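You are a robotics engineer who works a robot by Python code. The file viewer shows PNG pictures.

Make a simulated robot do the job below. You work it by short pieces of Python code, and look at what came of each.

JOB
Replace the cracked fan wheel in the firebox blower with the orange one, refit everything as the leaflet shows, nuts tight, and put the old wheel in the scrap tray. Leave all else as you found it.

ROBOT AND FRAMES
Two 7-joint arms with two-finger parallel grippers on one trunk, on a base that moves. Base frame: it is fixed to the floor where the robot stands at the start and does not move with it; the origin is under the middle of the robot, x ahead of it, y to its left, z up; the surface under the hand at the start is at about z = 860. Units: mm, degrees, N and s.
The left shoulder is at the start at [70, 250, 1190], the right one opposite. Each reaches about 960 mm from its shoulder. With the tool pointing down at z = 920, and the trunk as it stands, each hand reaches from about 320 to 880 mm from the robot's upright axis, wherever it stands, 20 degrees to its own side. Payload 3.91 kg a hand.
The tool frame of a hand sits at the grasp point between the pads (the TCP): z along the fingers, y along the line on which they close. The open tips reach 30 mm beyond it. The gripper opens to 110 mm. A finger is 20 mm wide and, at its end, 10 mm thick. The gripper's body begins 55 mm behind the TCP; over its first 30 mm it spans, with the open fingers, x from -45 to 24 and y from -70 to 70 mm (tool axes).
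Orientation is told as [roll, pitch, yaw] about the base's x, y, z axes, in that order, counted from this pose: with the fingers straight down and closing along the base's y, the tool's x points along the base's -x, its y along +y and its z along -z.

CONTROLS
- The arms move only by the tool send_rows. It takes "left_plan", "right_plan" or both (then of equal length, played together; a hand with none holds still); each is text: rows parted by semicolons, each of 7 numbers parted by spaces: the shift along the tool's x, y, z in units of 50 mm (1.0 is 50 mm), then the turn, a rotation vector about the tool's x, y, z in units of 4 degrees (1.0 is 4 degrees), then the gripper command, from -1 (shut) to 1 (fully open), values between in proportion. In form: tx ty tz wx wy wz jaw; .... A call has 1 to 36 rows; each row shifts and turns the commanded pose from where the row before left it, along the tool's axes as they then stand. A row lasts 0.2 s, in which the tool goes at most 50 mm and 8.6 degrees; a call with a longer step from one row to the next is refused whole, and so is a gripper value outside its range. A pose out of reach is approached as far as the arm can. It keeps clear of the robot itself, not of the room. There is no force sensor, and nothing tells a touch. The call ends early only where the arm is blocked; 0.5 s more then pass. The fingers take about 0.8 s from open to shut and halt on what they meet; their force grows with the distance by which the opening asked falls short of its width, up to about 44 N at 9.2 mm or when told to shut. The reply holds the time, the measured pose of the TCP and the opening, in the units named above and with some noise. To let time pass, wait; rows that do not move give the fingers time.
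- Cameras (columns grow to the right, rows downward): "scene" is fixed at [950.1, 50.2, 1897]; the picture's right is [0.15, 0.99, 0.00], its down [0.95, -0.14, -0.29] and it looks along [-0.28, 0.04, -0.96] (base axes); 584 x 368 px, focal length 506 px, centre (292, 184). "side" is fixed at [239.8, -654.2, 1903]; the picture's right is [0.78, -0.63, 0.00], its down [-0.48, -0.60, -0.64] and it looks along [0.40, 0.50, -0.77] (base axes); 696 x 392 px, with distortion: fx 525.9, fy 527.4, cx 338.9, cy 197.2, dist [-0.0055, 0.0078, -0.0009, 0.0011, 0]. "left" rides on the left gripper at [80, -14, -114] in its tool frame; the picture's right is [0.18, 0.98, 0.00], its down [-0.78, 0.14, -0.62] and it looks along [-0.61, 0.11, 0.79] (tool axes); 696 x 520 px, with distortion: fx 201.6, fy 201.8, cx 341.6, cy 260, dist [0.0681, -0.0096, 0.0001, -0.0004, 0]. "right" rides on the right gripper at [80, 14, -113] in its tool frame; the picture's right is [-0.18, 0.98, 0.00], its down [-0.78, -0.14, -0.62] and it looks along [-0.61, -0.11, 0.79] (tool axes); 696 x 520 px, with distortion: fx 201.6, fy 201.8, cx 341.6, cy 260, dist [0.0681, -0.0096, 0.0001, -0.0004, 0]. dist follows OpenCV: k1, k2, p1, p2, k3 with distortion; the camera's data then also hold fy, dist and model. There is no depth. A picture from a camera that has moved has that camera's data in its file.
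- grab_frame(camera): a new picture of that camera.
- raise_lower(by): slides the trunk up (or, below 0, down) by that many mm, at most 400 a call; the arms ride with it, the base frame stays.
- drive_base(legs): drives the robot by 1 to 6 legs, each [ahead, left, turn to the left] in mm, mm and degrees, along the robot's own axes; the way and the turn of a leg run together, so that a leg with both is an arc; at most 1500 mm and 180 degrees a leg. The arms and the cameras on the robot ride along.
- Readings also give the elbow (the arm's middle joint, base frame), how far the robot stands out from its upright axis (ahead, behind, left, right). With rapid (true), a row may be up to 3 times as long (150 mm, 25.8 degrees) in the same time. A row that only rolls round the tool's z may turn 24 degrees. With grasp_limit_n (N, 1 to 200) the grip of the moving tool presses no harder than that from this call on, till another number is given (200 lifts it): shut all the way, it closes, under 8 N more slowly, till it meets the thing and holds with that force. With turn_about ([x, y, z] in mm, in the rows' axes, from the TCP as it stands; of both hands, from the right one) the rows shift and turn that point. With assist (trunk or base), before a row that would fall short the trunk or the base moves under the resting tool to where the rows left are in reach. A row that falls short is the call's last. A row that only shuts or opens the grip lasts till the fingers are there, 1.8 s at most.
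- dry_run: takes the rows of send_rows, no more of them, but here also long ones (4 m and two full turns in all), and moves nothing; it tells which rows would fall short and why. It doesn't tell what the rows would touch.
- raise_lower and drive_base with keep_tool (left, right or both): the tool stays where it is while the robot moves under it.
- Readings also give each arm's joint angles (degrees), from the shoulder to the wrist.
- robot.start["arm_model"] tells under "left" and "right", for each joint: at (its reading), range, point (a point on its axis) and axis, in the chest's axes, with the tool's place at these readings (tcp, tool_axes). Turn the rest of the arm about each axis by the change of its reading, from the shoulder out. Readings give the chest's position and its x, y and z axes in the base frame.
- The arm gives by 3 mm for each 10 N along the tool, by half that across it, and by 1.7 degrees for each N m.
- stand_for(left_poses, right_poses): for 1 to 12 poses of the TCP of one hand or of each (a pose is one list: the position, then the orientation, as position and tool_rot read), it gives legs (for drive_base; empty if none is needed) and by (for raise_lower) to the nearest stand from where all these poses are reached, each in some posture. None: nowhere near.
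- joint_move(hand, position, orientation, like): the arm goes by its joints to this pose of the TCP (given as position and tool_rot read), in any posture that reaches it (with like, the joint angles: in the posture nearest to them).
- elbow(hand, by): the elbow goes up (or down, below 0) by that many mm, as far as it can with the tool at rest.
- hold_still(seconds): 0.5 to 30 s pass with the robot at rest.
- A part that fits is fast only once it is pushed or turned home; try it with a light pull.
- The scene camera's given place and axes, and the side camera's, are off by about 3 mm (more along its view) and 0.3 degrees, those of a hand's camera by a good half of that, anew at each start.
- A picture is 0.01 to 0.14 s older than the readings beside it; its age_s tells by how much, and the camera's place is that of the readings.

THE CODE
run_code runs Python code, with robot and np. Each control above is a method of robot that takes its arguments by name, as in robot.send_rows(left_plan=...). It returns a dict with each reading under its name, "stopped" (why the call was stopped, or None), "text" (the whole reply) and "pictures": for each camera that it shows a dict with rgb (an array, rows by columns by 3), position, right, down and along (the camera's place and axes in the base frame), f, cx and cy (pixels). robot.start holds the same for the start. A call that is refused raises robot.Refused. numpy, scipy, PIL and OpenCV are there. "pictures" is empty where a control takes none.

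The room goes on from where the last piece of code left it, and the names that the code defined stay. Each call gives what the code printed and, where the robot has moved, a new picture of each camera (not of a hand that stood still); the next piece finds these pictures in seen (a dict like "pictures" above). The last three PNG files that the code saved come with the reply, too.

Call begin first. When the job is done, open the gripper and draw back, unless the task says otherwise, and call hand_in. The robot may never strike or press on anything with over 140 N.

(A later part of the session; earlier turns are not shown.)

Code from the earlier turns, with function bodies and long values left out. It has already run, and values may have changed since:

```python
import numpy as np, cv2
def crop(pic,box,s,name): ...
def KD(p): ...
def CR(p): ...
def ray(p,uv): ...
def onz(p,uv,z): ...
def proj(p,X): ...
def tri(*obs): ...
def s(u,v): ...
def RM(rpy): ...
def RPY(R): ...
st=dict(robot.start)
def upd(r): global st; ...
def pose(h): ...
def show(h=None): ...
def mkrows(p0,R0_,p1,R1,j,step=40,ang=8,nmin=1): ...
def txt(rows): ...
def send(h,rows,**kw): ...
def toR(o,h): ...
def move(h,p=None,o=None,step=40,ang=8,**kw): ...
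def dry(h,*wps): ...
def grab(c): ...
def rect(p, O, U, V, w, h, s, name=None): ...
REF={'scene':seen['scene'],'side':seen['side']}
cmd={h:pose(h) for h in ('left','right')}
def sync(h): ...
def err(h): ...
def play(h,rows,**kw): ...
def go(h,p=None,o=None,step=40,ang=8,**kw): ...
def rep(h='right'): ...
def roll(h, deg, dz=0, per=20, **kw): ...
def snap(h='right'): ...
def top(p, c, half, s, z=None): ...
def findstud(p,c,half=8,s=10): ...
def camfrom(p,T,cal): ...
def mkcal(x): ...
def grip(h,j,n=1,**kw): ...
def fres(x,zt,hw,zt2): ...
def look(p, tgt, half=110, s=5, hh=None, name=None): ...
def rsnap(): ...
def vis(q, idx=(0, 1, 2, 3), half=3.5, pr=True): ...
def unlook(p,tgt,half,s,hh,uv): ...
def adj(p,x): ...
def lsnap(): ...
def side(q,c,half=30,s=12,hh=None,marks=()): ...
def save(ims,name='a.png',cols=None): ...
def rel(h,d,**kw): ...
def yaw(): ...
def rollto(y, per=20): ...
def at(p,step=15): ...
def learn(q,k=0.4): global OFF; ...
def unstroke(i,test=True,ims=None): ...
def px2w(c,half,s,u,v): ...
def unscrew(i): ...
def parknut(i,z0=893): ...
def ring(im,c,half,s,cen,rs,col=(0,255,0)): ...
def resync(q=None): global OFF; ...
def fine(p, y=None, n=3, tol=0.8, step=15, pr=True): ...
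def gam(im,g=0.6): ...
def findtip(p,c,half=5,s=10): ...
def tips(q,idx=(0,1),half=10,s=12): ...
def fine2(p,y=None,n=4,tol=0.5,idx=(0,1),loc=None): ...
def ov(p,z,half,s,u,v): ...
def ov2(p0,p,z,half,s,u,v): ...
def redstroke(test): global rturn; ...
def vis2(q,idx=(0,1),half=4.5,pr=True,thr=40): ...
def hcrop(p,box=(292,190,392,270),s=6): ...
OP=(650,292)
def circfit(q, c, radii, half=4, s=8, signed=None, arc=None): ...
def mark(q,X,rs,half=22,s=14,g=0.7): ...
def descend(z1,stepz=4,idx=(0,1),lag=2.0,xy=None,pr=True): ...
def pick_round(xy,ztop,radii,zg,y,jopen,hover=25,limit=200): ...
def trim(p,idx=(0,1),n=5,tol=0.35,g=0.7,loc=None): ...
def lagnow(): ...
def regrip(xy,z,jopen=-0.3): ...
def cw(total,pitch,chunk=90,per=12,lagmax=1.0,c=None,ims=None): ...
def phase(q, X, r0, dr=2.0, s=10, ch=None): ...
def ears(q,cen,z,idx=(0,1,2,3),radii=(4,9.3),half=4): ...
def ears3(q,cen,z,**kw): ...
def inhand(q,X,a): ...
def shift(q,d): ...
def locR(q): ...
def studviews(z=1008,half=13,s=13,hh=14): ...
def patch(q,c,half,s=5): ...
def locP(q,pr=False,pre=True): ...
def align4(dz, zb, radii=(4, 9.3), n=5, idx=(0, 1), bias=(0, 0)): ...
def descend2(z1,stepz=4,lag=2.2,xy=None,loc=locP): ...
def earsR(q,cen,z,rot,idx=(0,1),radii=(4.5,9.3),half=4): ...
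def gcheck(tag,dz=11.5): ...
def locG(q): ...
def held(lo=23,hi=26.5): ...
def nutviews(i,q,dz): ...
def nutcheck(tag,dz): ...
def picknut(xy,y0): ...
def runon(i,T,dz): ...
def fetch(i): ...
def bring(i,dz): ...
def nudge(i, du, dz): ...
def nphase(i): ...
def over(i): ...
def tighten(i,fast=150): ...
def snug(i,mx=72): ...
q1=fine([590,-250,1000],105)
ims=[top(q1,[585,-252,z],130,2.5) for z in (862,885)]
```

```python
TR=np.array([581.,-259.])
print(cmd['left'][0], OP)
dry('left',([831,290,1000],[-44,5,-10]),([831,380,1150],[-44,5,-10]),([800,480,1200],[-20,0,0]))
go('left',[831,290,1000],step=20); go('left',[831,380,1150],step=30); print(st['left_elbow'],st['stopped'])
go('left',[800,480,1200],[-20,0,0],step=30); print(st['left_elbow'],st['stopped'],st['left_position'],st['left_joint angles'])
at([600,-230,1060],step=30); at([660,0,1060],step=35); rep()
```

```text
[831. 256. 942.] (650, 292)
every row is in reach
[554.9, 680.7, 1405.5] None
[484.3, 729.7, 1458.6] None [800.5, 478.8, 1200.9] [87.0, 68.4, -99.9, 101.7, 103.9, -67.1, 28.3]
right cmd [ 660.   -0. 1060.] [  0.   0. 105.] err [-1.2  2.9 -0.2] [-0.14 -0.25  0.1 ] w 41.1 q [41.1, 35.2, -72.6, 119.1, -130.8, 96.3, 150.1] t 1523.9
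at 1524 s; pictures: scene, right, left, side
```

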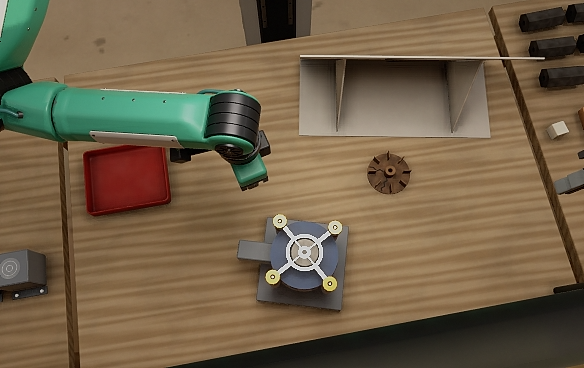

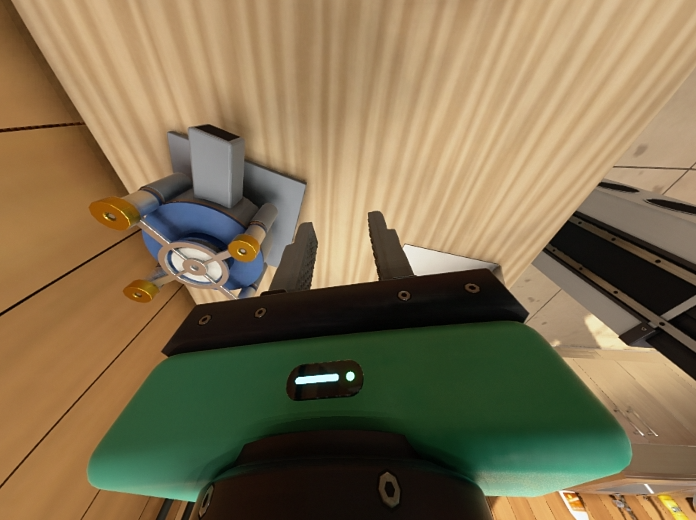

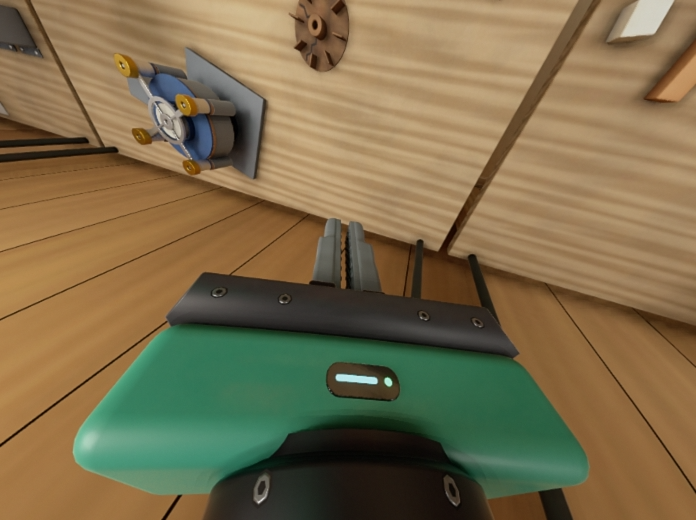

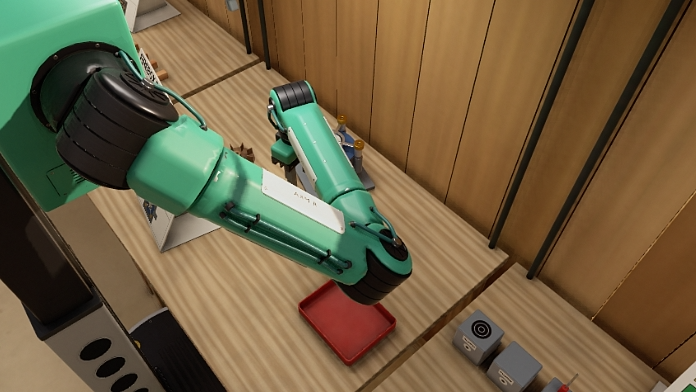

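```python
def clear_leaf():
    E=np.array(st['right_elbow']); W=np.array(st['right_position'])+[0,0,190]
    A=np.array([494,128,1118.]);B=np.array([560,541,1118.])
    t=np.linspace(0,1,50)[:,None]
    P=np.vstack([E+(W-E)*t,W+(np.array(st['right_position'])-W)*t]); Q=A+(B-A)*t
    return np.linalg.norm(P[:,None]-Q[None],axis=2).min()
grip('right',-0.47)
at([665,150,1066],step=30); print(st['right_elbow'],clear_leaf())
at([655,292,1050],step=30); print(st['right_elbow'],clear_leaf())
q=fine([650,292,960],105); print(st['right_elbow'],clear_leaf())
X,r,_=circfit(q,[*OP,885.5],[4.5,11],half=6); print(X,r)
save([mark(q,X,r,half=55,s=6)]); rep()
```

```text
[590.8, -211.8, 1194.5] 162.26740589608016
[598.3, -72.4, 1195.3] 130.65632462500542
fine [650. 292. 960.] e [-0.32  1.43 -0.22] er [ 0.12 -0.07 -0.2 ] k 2
[574.0, -73.9, 1172.7] 126.94159511928528
[650.  293.3 885.5] [4.5, 10.4]
right cmd [650. 292. 960.] [  0.   0. 105.] err [ 0.   1.5 -0.2] [ 0.12 -0.07 -0.2 ] w 29.1 q [40.0, -6.3, -83.4, 77.4, -141.3, 89.0, 156.3] t 1531.7
at 1532 s; pictures: scene, right, side, a.png
```

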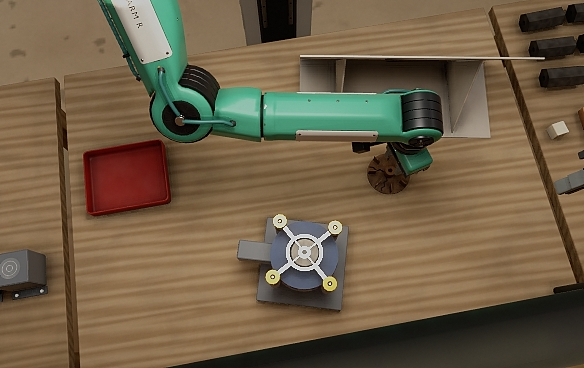

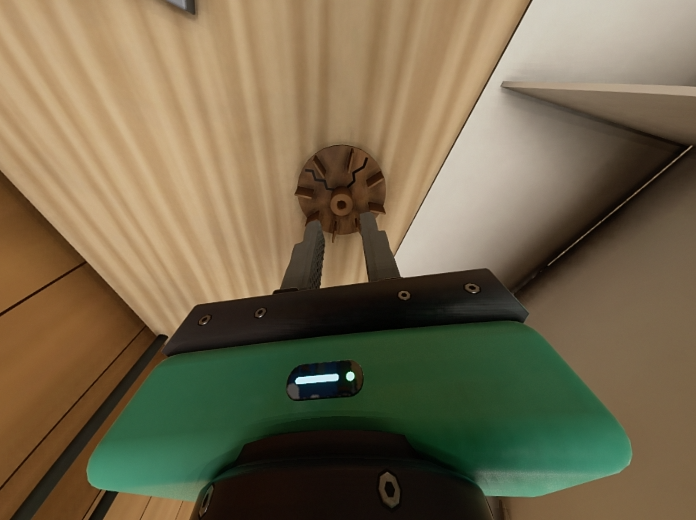

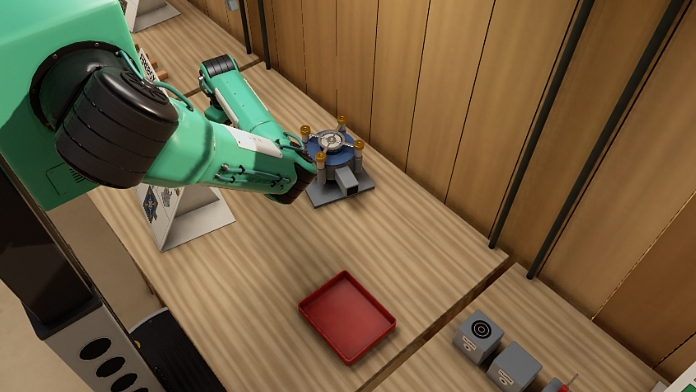

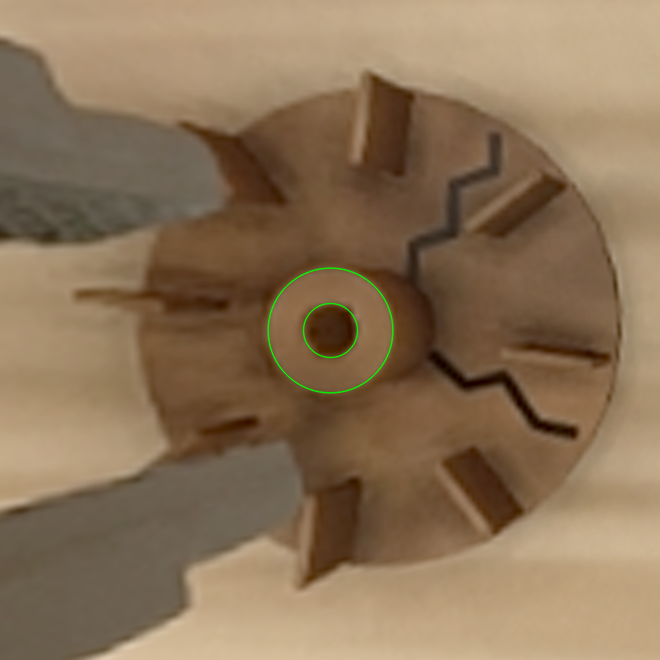

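```python
q,ims=pick_round(X[:2],885.5,[4.5,10.8],899,105,-0.47,hover=22,limit=25); print(clear_leaf())
Z0=q['tcp'][2]; DZH=Z0-885.5
rel('right',[0,0,30],step=6); q=rsnap(); X2,r,_=circfit(q,q['tcp']-[0,0,DZH],[4.5,10.8]); print('lift',q['R'].T@(X2-q['tcp']),r,st['right_gripper_width']); ims.append(mark(q,X2,r,half=18.8,s=300/18.8))
save(ims,cols=3); rep()
```

```text
fine [650.  293.3 921. ] e [ 0.86 -0.76 -0.98] er [-0.34  0.11  0.2 ] k 2
 seen [650.5 291.6 885.5] [4.8, 10.5]
 offset [ -0.31   0.58 -14.38] [650.41 291.42 899.88]
 in hand [-0.3  -0.16 14.64] [5.1, 10.200000000000001] w 19.8 [650.21 291.45 900.14]
112.06741219968693
lift [-0.39  0.04 14.64] [4.8, 10.200000000000001] 19.8
right cmd [649.64 292.36 929.98] [  0.   0. 105.] err [ 0.26 -0.56  0.62] [-0.26 -0.17  0.2 ] w 19.8 q [38.7, -6.9, -84.5, 73.0, -142.3, 85.5, 154.4] t 1538.3
at 1538 s; pictures: scene, right, side, a.png
```

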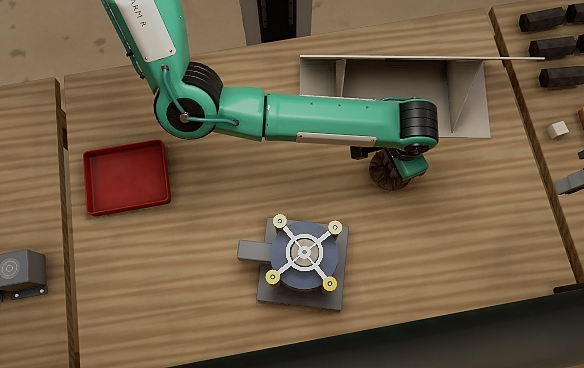

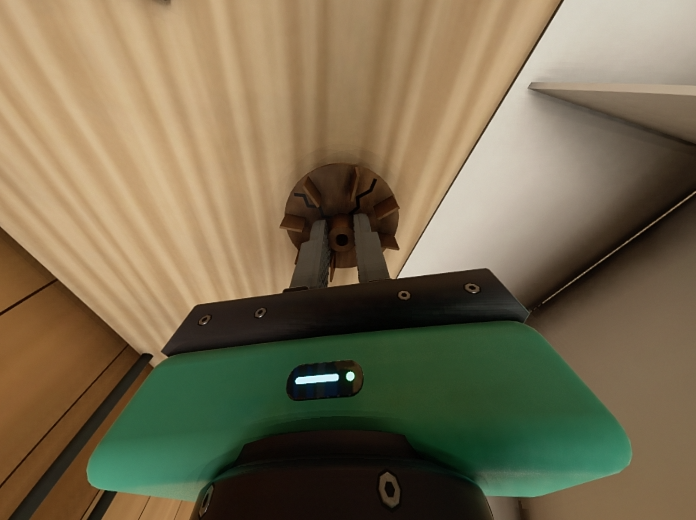

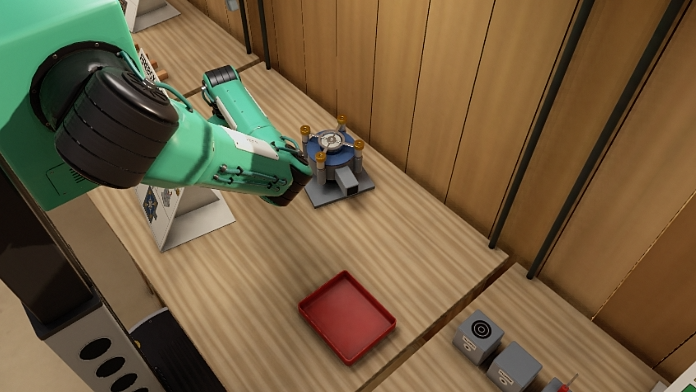

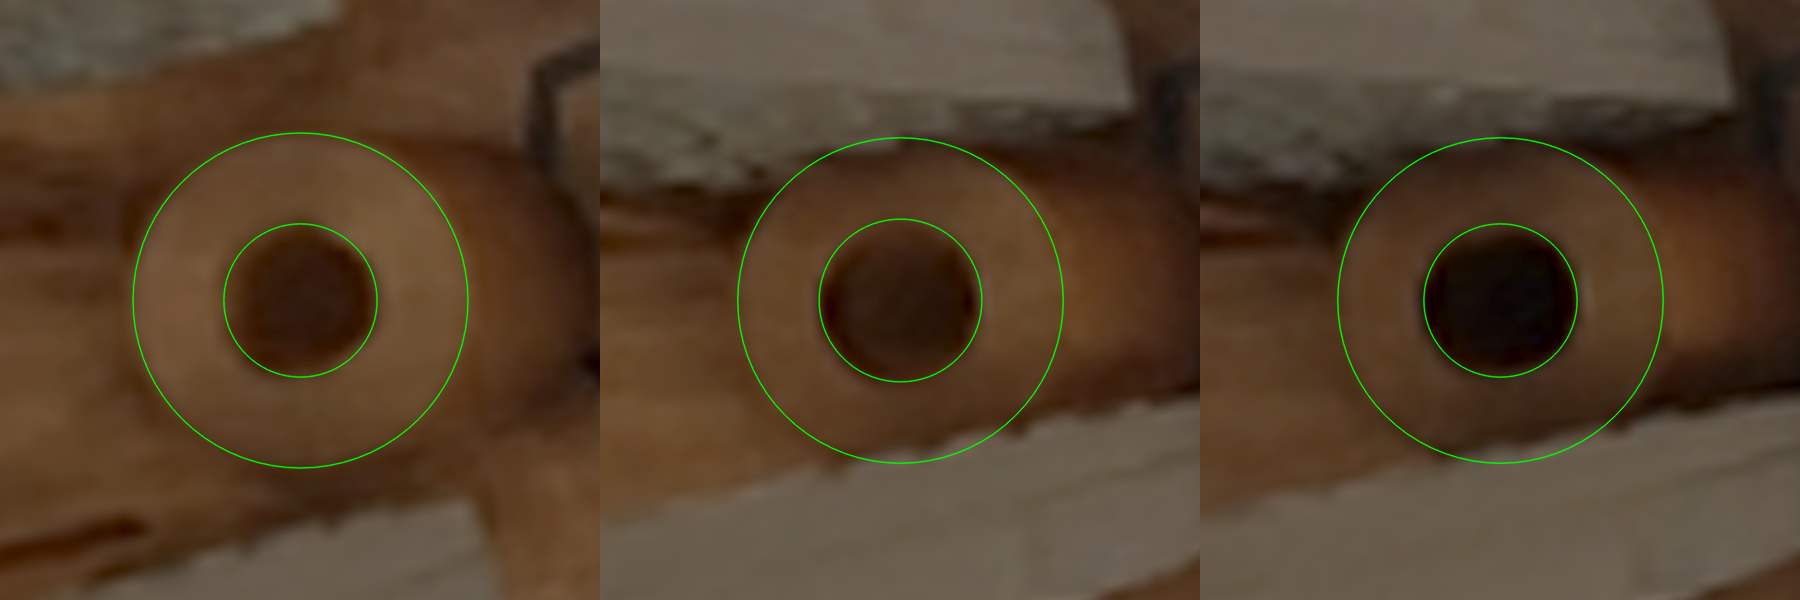

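```python
def inhand(tag):
    q=rsnap(); X2,r,_=circfit(q,q['tcp']-[0,0,DZH],[4.5,10.8],half=3); d=q['R'].T@(X2-q['tcp']); print(tag,q['tcp'],d,r,st['right_gripper_width'],'leaf %.0f'%clear_leaf())
    if not 18.5<st['right_gripper_width']<22 or np.abs(d[:2]).max()>2: raise RuntimeError('wheel moved')
    return q
at([650,292,982],step=10); inhand('up')
for p in ([650,160,982],[650,20,982],[635,-120,982],[*TR,965]):
    at(p,step=14); q=inhand('')
q=fine([*TR,935],105,step=8); save([top(q,[*TR,885],110,3),top(q,[*TR,895],110,3)]); rep()
```

```text
up [649.7  291.07 981.76] [-0.39  0.04 14.64] [4.8, 10.200000000000001] 19.8 leaf 128
 [649.76 160.1  983.19] [-0.56 -0.13 14.64] [4.9, 10.4] 19.8 leaf 148
 [651.4   20.47 983.26] [-0.56 -0.11 14.64] [4.9, 10.4] 19.8 leaf 190
 [ 637.36 -120.5   984.14] [-0.44  0.21 14.64] [4.8, 10.5] 19.8 leaf 287
 [ 583.18 -258.33  967.52] [-0.32  0.26 14.64] [4.5, 10.5] 19.8 leaf 396
fine [ 581. -259.  935.] e [-0.32  0.07  0.52] er [-0.17 -0.15  0.2 ] k 1
right cmd [ 581. -259.  935.] [  0.   0. 105.] err [-0.3  0.4  0.8] [-0.17 -0.15  0.2 ] w 19.8 q [27.9, 69.4, -79.6, 114.6, -134.3, 57.8, 131.4] t 1552.6
at 1553 s; pictures: scene, right, side, a.png
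```

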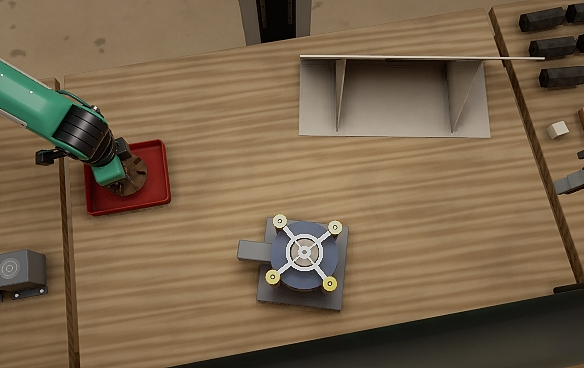

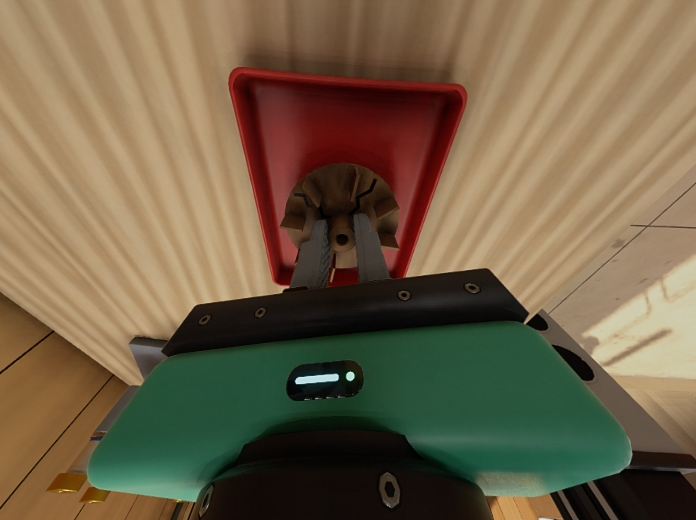

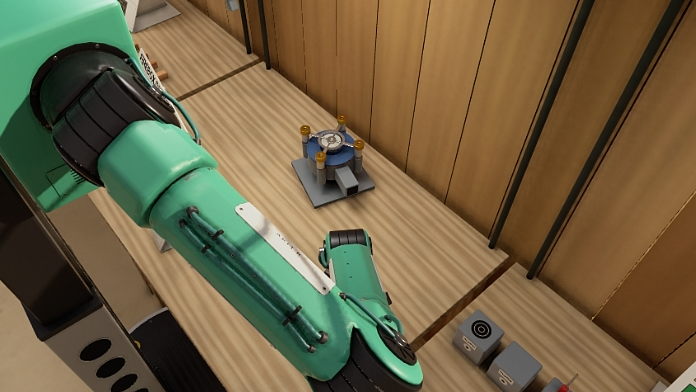

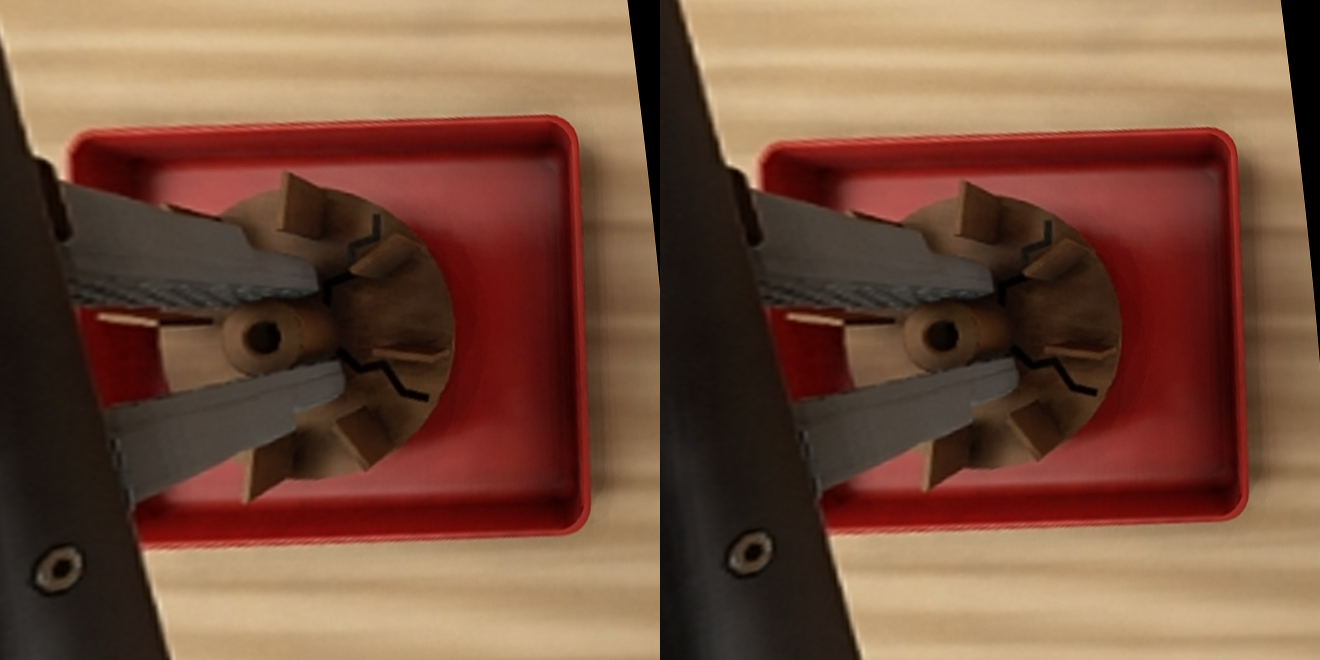

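```python
at([*TR,912],step=6); q=rsnap(); e0=q['tcp'][2]-cmd['right'][0][2]; print(q['tcp'],e0)
for k in range(7):
    rel('right',[0,0,-1.8]); q=rsnap(); z=np.mean([q['tcp'][2],rsnap()['tcp'][2]]); lag=z-cmd['right'][0][2]-e0
    print('%.1f z %.1f lag %.1f w %.1f'%(cmd['right'][0][2],z,lag,st['right_gripper_width']))
    if lag>1.8 and z<906.5: break
rep()
```

```text
[ 581.18 -257.91  912.21] 0.21159265128244442
910.2 z 911.4 lag 1.0 w 19.8
908.4 z 909.9 lag 1.3 w 19.8
906.6 z 908.3 lag 1.5 w 19.8
904.8 z 907.4 lag 2.4 w 19.8
903.0 z 905.5 lag 2.3 w 19.8
right cmd [ 581. -259.  903.] [  0.   0. 105.] err [ 1.4 -0.5  2.3] [-0.29 -0.08  0.2 ] w 19.8 q [26.3, 66.7, -79.9, 110.1, -135.6, 55.6, 130.8] t 1556.3
at 1556 s; pictures: scene, right, side
```

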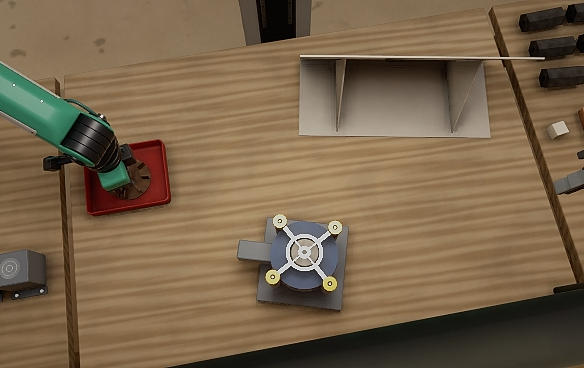

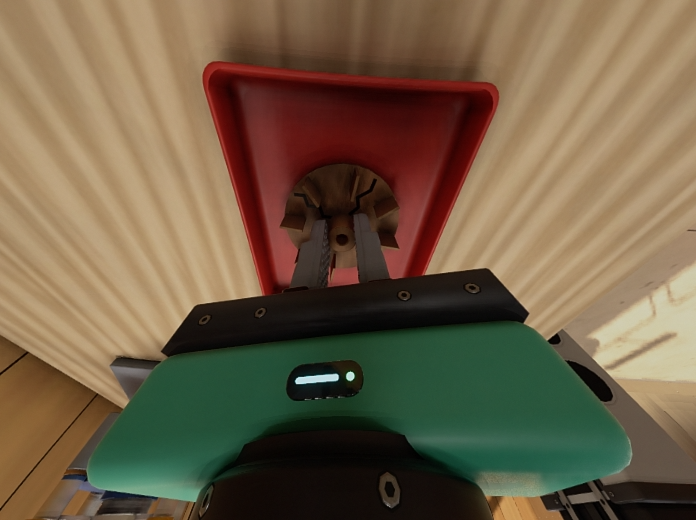

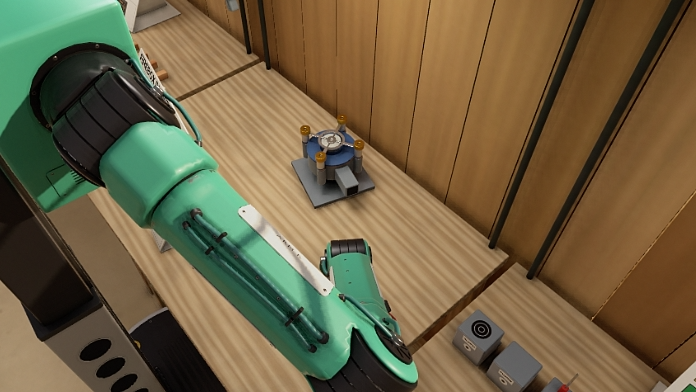

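```python
zp=905.5
for k in range(4):
    rel('right',[0,0,-1.5]); z=np.mean([rsnap()['tcp'][2] for _ in range(3)])
    print('%.1f z %.1f w %.1f'%(cmd['right'][0][2],z,st['right_gripper_width']))
    if zp-z<0.5 or z<901: break
    zp=z
grip('right',-0.47); q=rsnap(); print(q['tcp'],st['right_gripper_width'])
rel('right',[0,0,40],step=8); rel('right',[0,0,60],step=20); q=rsnap(); save([top(q,[*TR,885],110,3)]); rep()
```

```text
901.5 z 903.8 w 19.8
900.0 z 903.4 w 19.8
[ 582.63 -260.06  902.46] 29.5
right cmd [ 581. -259. 1000.] [  0.   0. 105.] err [ 1.9 -2.7  1.7] [ 0.07  0.12 -0.4 ] w 29.5 q [29.5, 75.3, -75.1, 123.0, -128.8, 62.8, 130.6] t 1560.2
at 1560 s; pictures: scene, right, side, a.png
```

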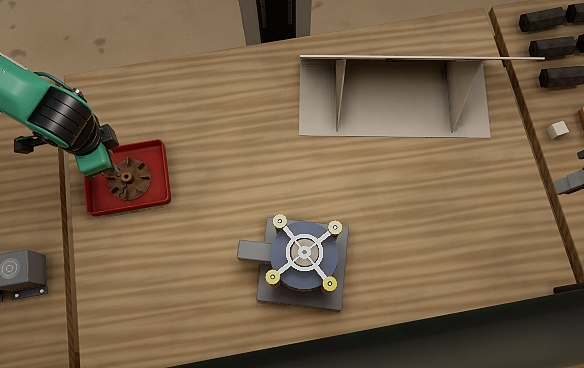

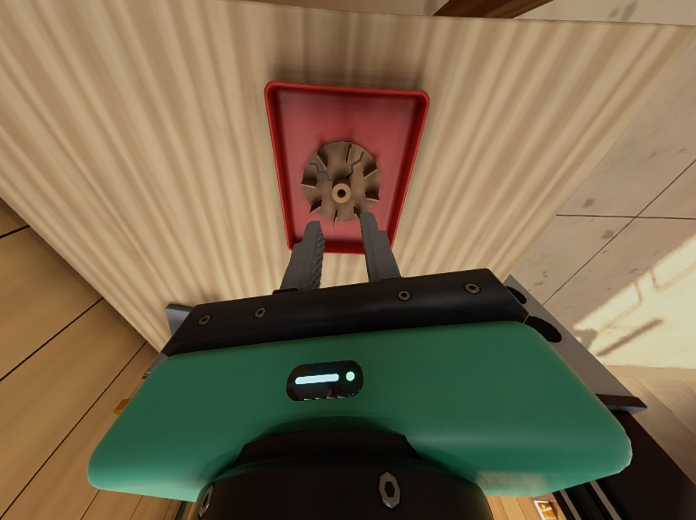

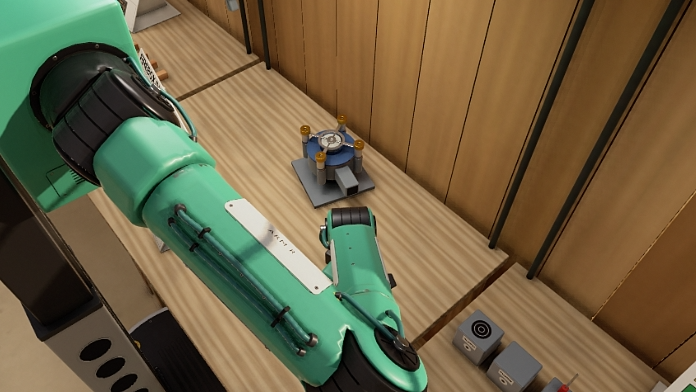

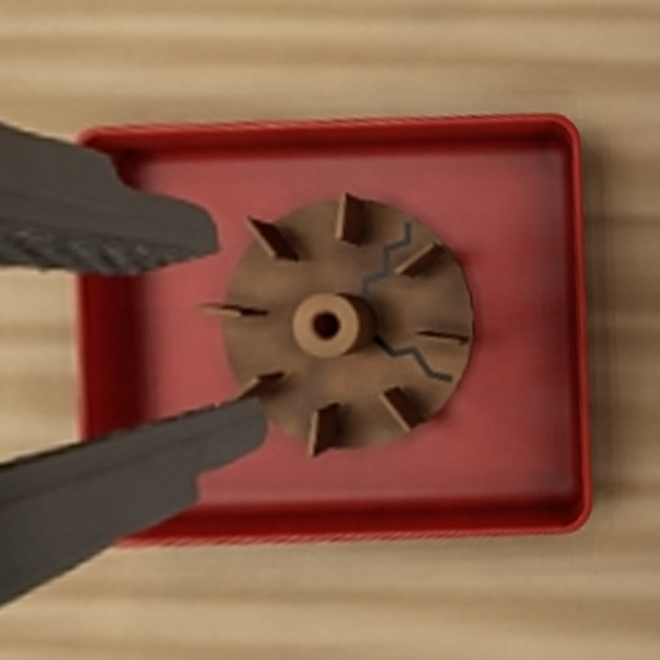

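```python
grip('right',1.0,grasp_limit_n=200); grip('left',1.0)
dry('right',([620,-280,1120],[0,0,105]),([660,-330,1200],[0,0,60]))
go('right',[620,-280,1120],step=25); go('right',[660,-330,1200],[0,0,60],step=25); print(st['stopped'],st['right_elbow'])
robot.hold_still(seconds=2)
def rgb(x): return x['rgb'] if isinstance(x,dict) else x
sc=robot.grab_frame(camera='scene')['pictures']['scene']['rgb']; sd=robot.grab_frame(camera='side')['pictures']['side']['rgb']
up=lambda a,f: cv2.resize(np.asarray(a),None,fx=f,fy=f,interpolation=cv2.INTER_CUBIC)
save([up(rgb(REF['scene']),1.5),up(sc,1.5)],'a.png',cols=2); save([up(rgb(REF['side']),1.3),up(sd,1.3)],'b.png',cols=2)
save([up(rgb(REF['scene'])[200:325,225:365],5),up(sc[200:325,225:365],5),up(rgb(REF['side'])[100:225,265:405],5),up(sd[100:225,265:405],5)],'c.png',cols=2); rep()
```

```text
every row is in reach
None [357.5, -536.5, 1455.5]
right cmd [ 660. -330. 1200.] [ 0.  0. 60.] err [ 0.7 -0.6  1.5] [ 0.14  0.04 -0.1 ] w 109.6 q [44.4, 86.8, -57.0, 124.0, -99.0, 80.7, 157.3] t 1565.3
at 1567 s; pictures: scene, right, left, side, a.png, b.png, c.png
```

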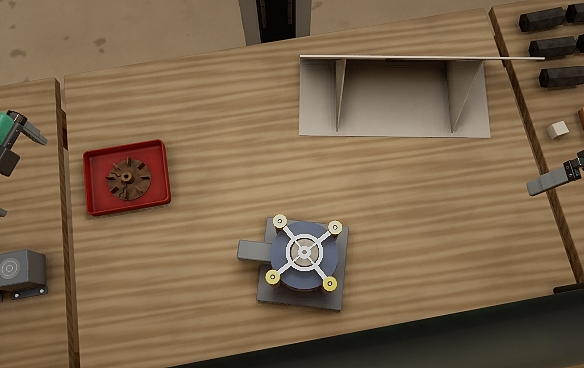

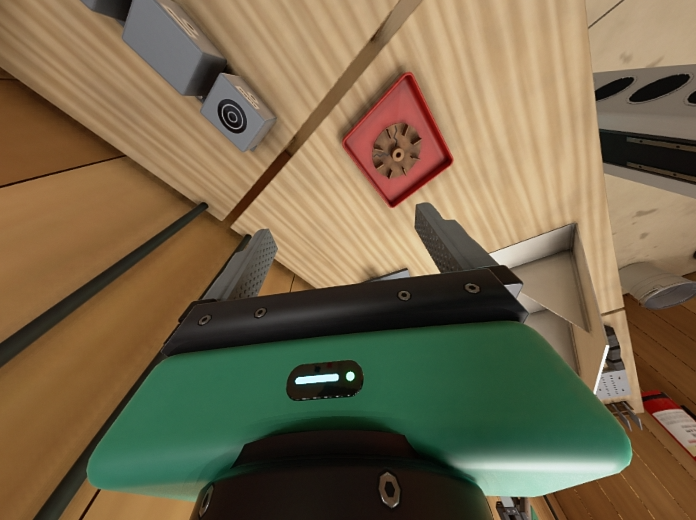

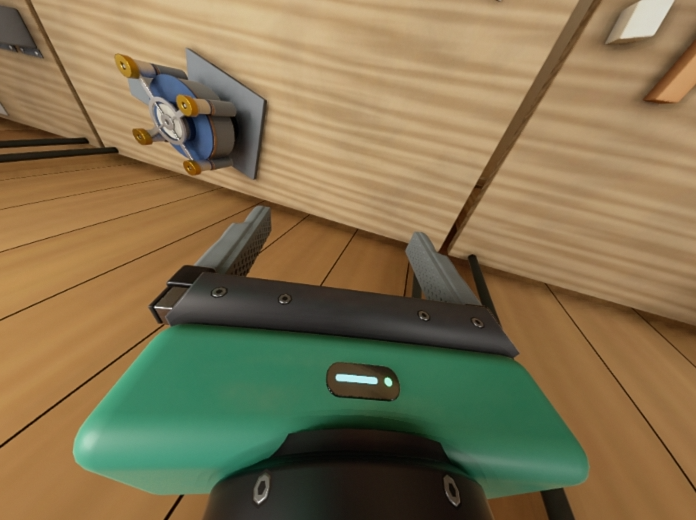

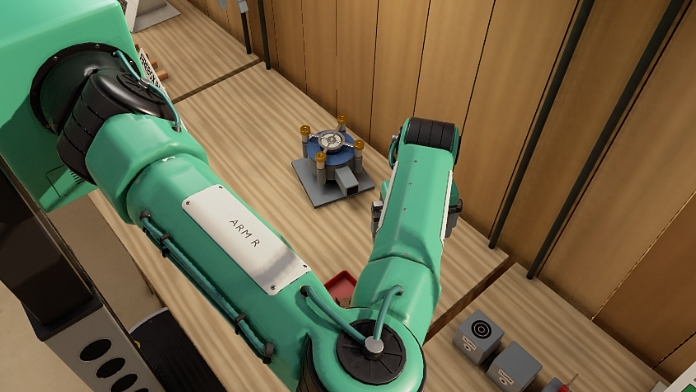

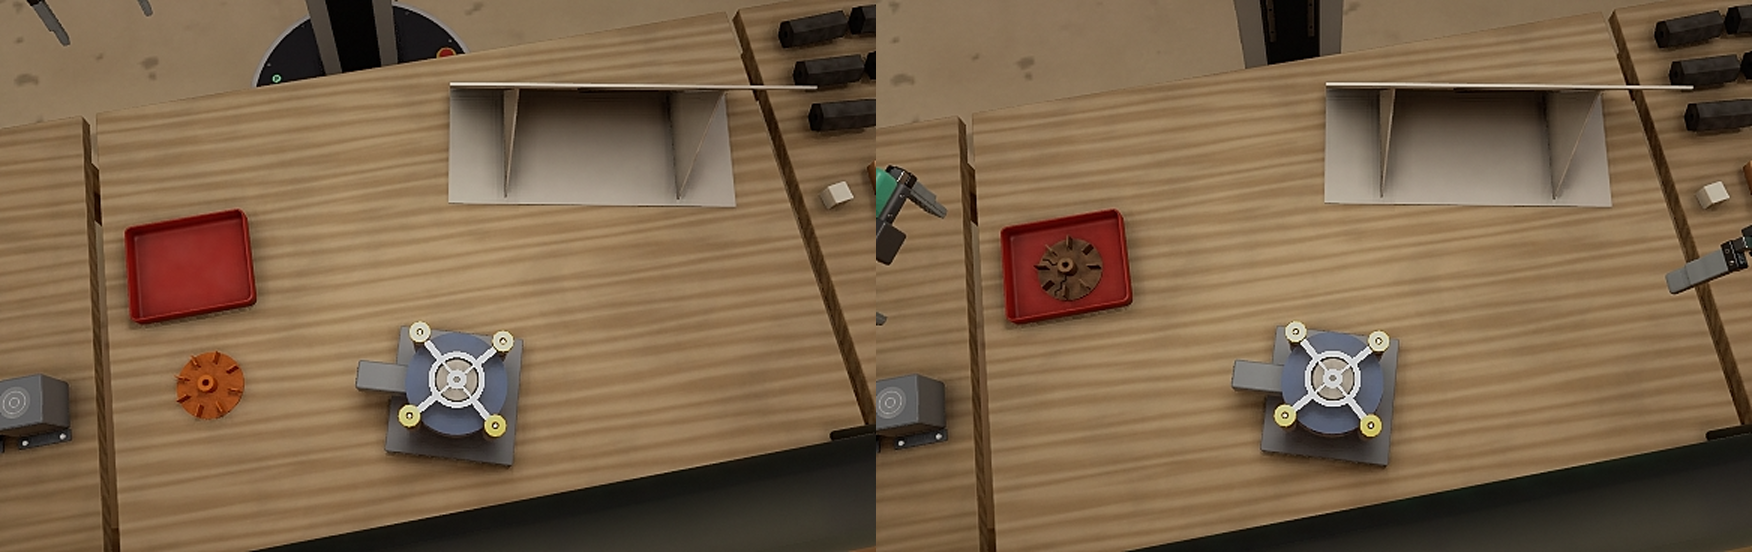

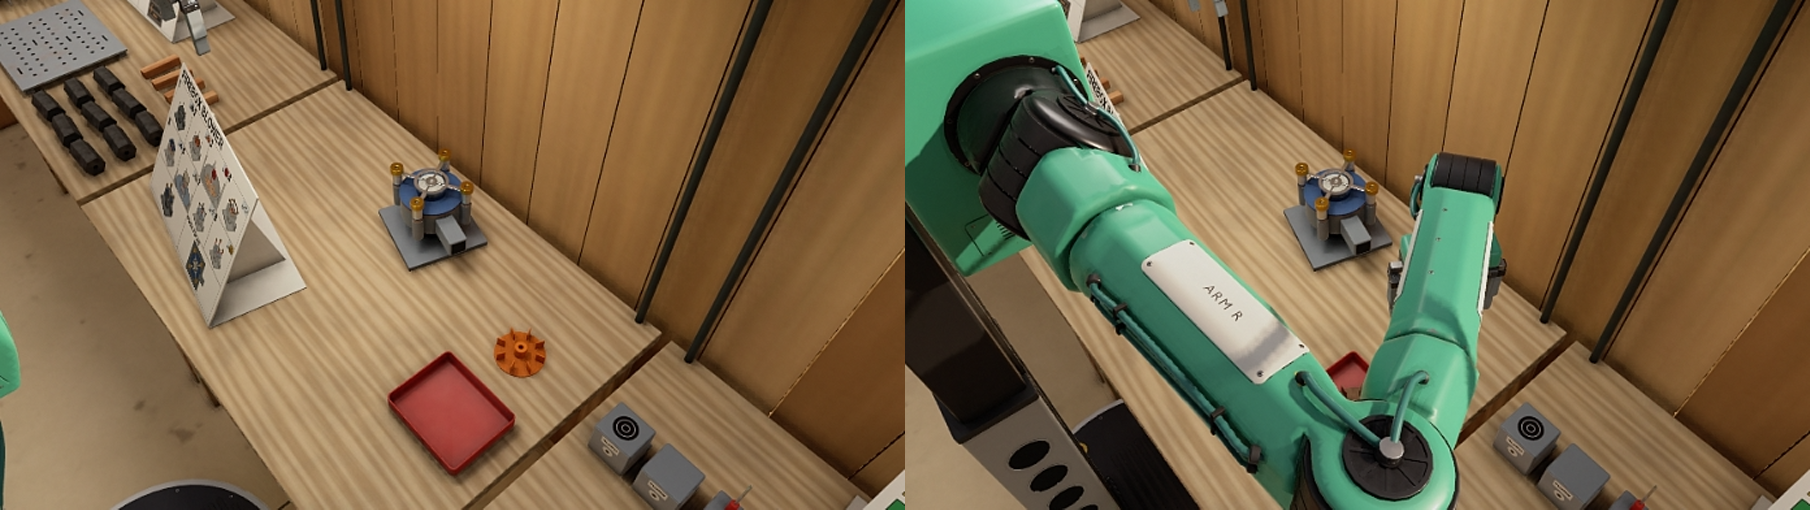

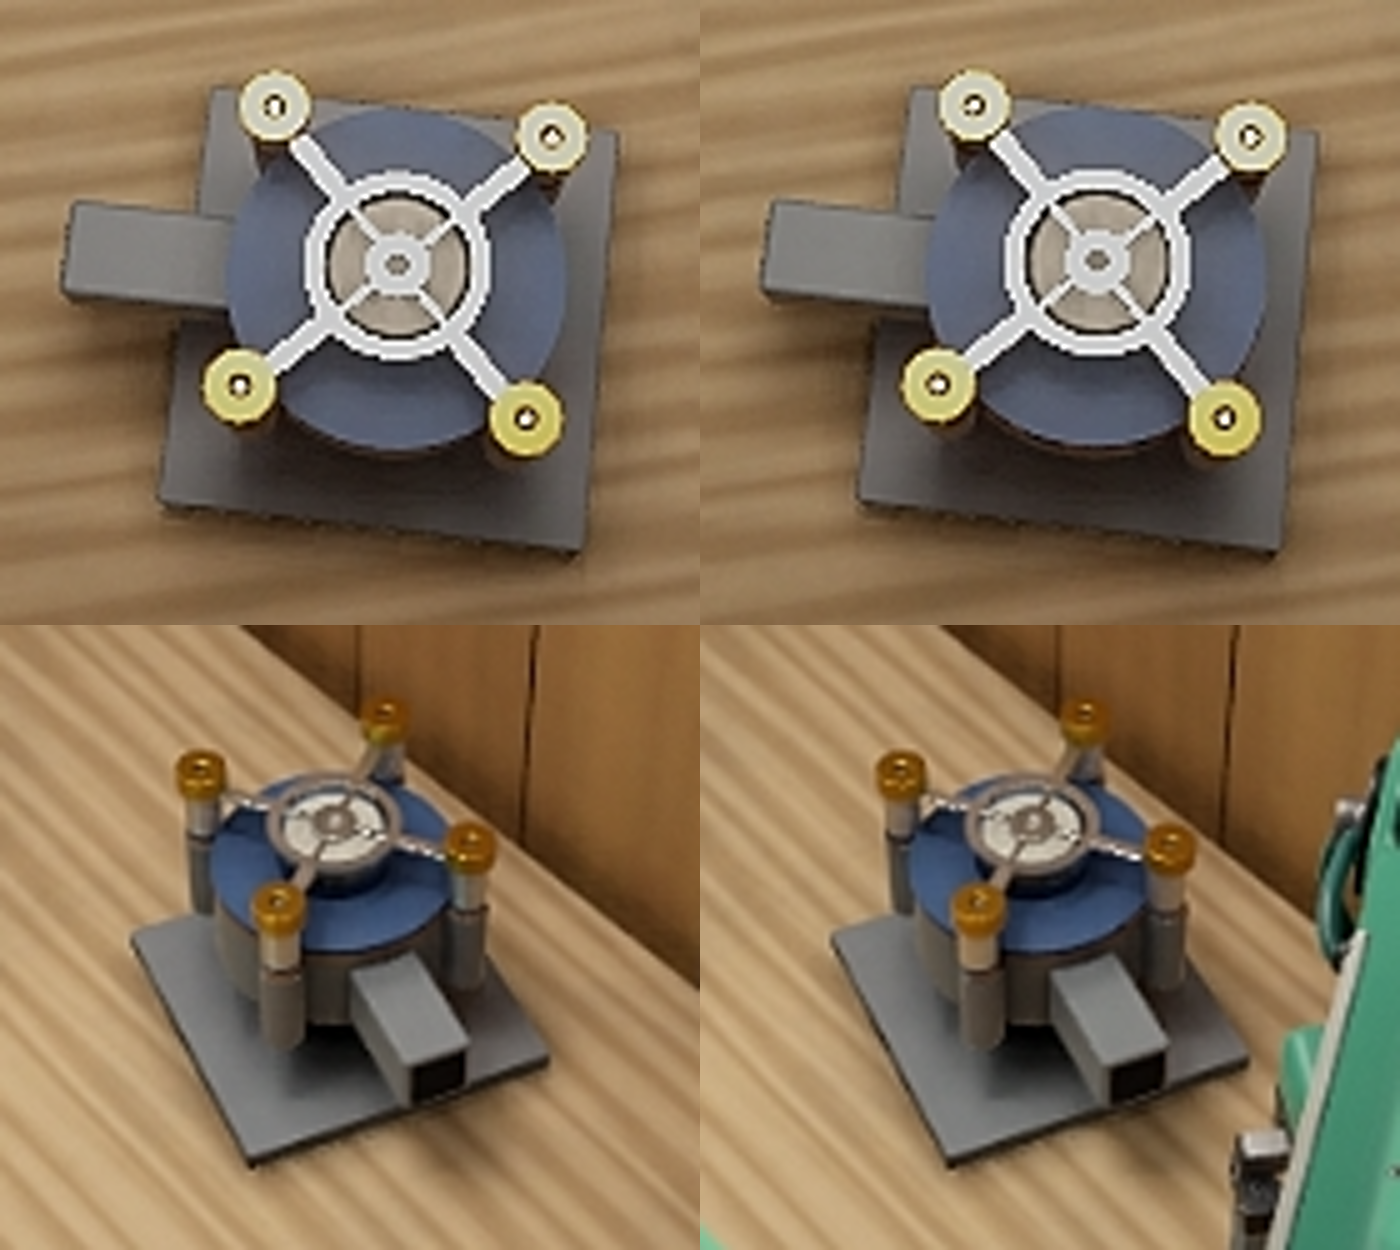

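Request:
hand_in()

```text
Handed in.
```

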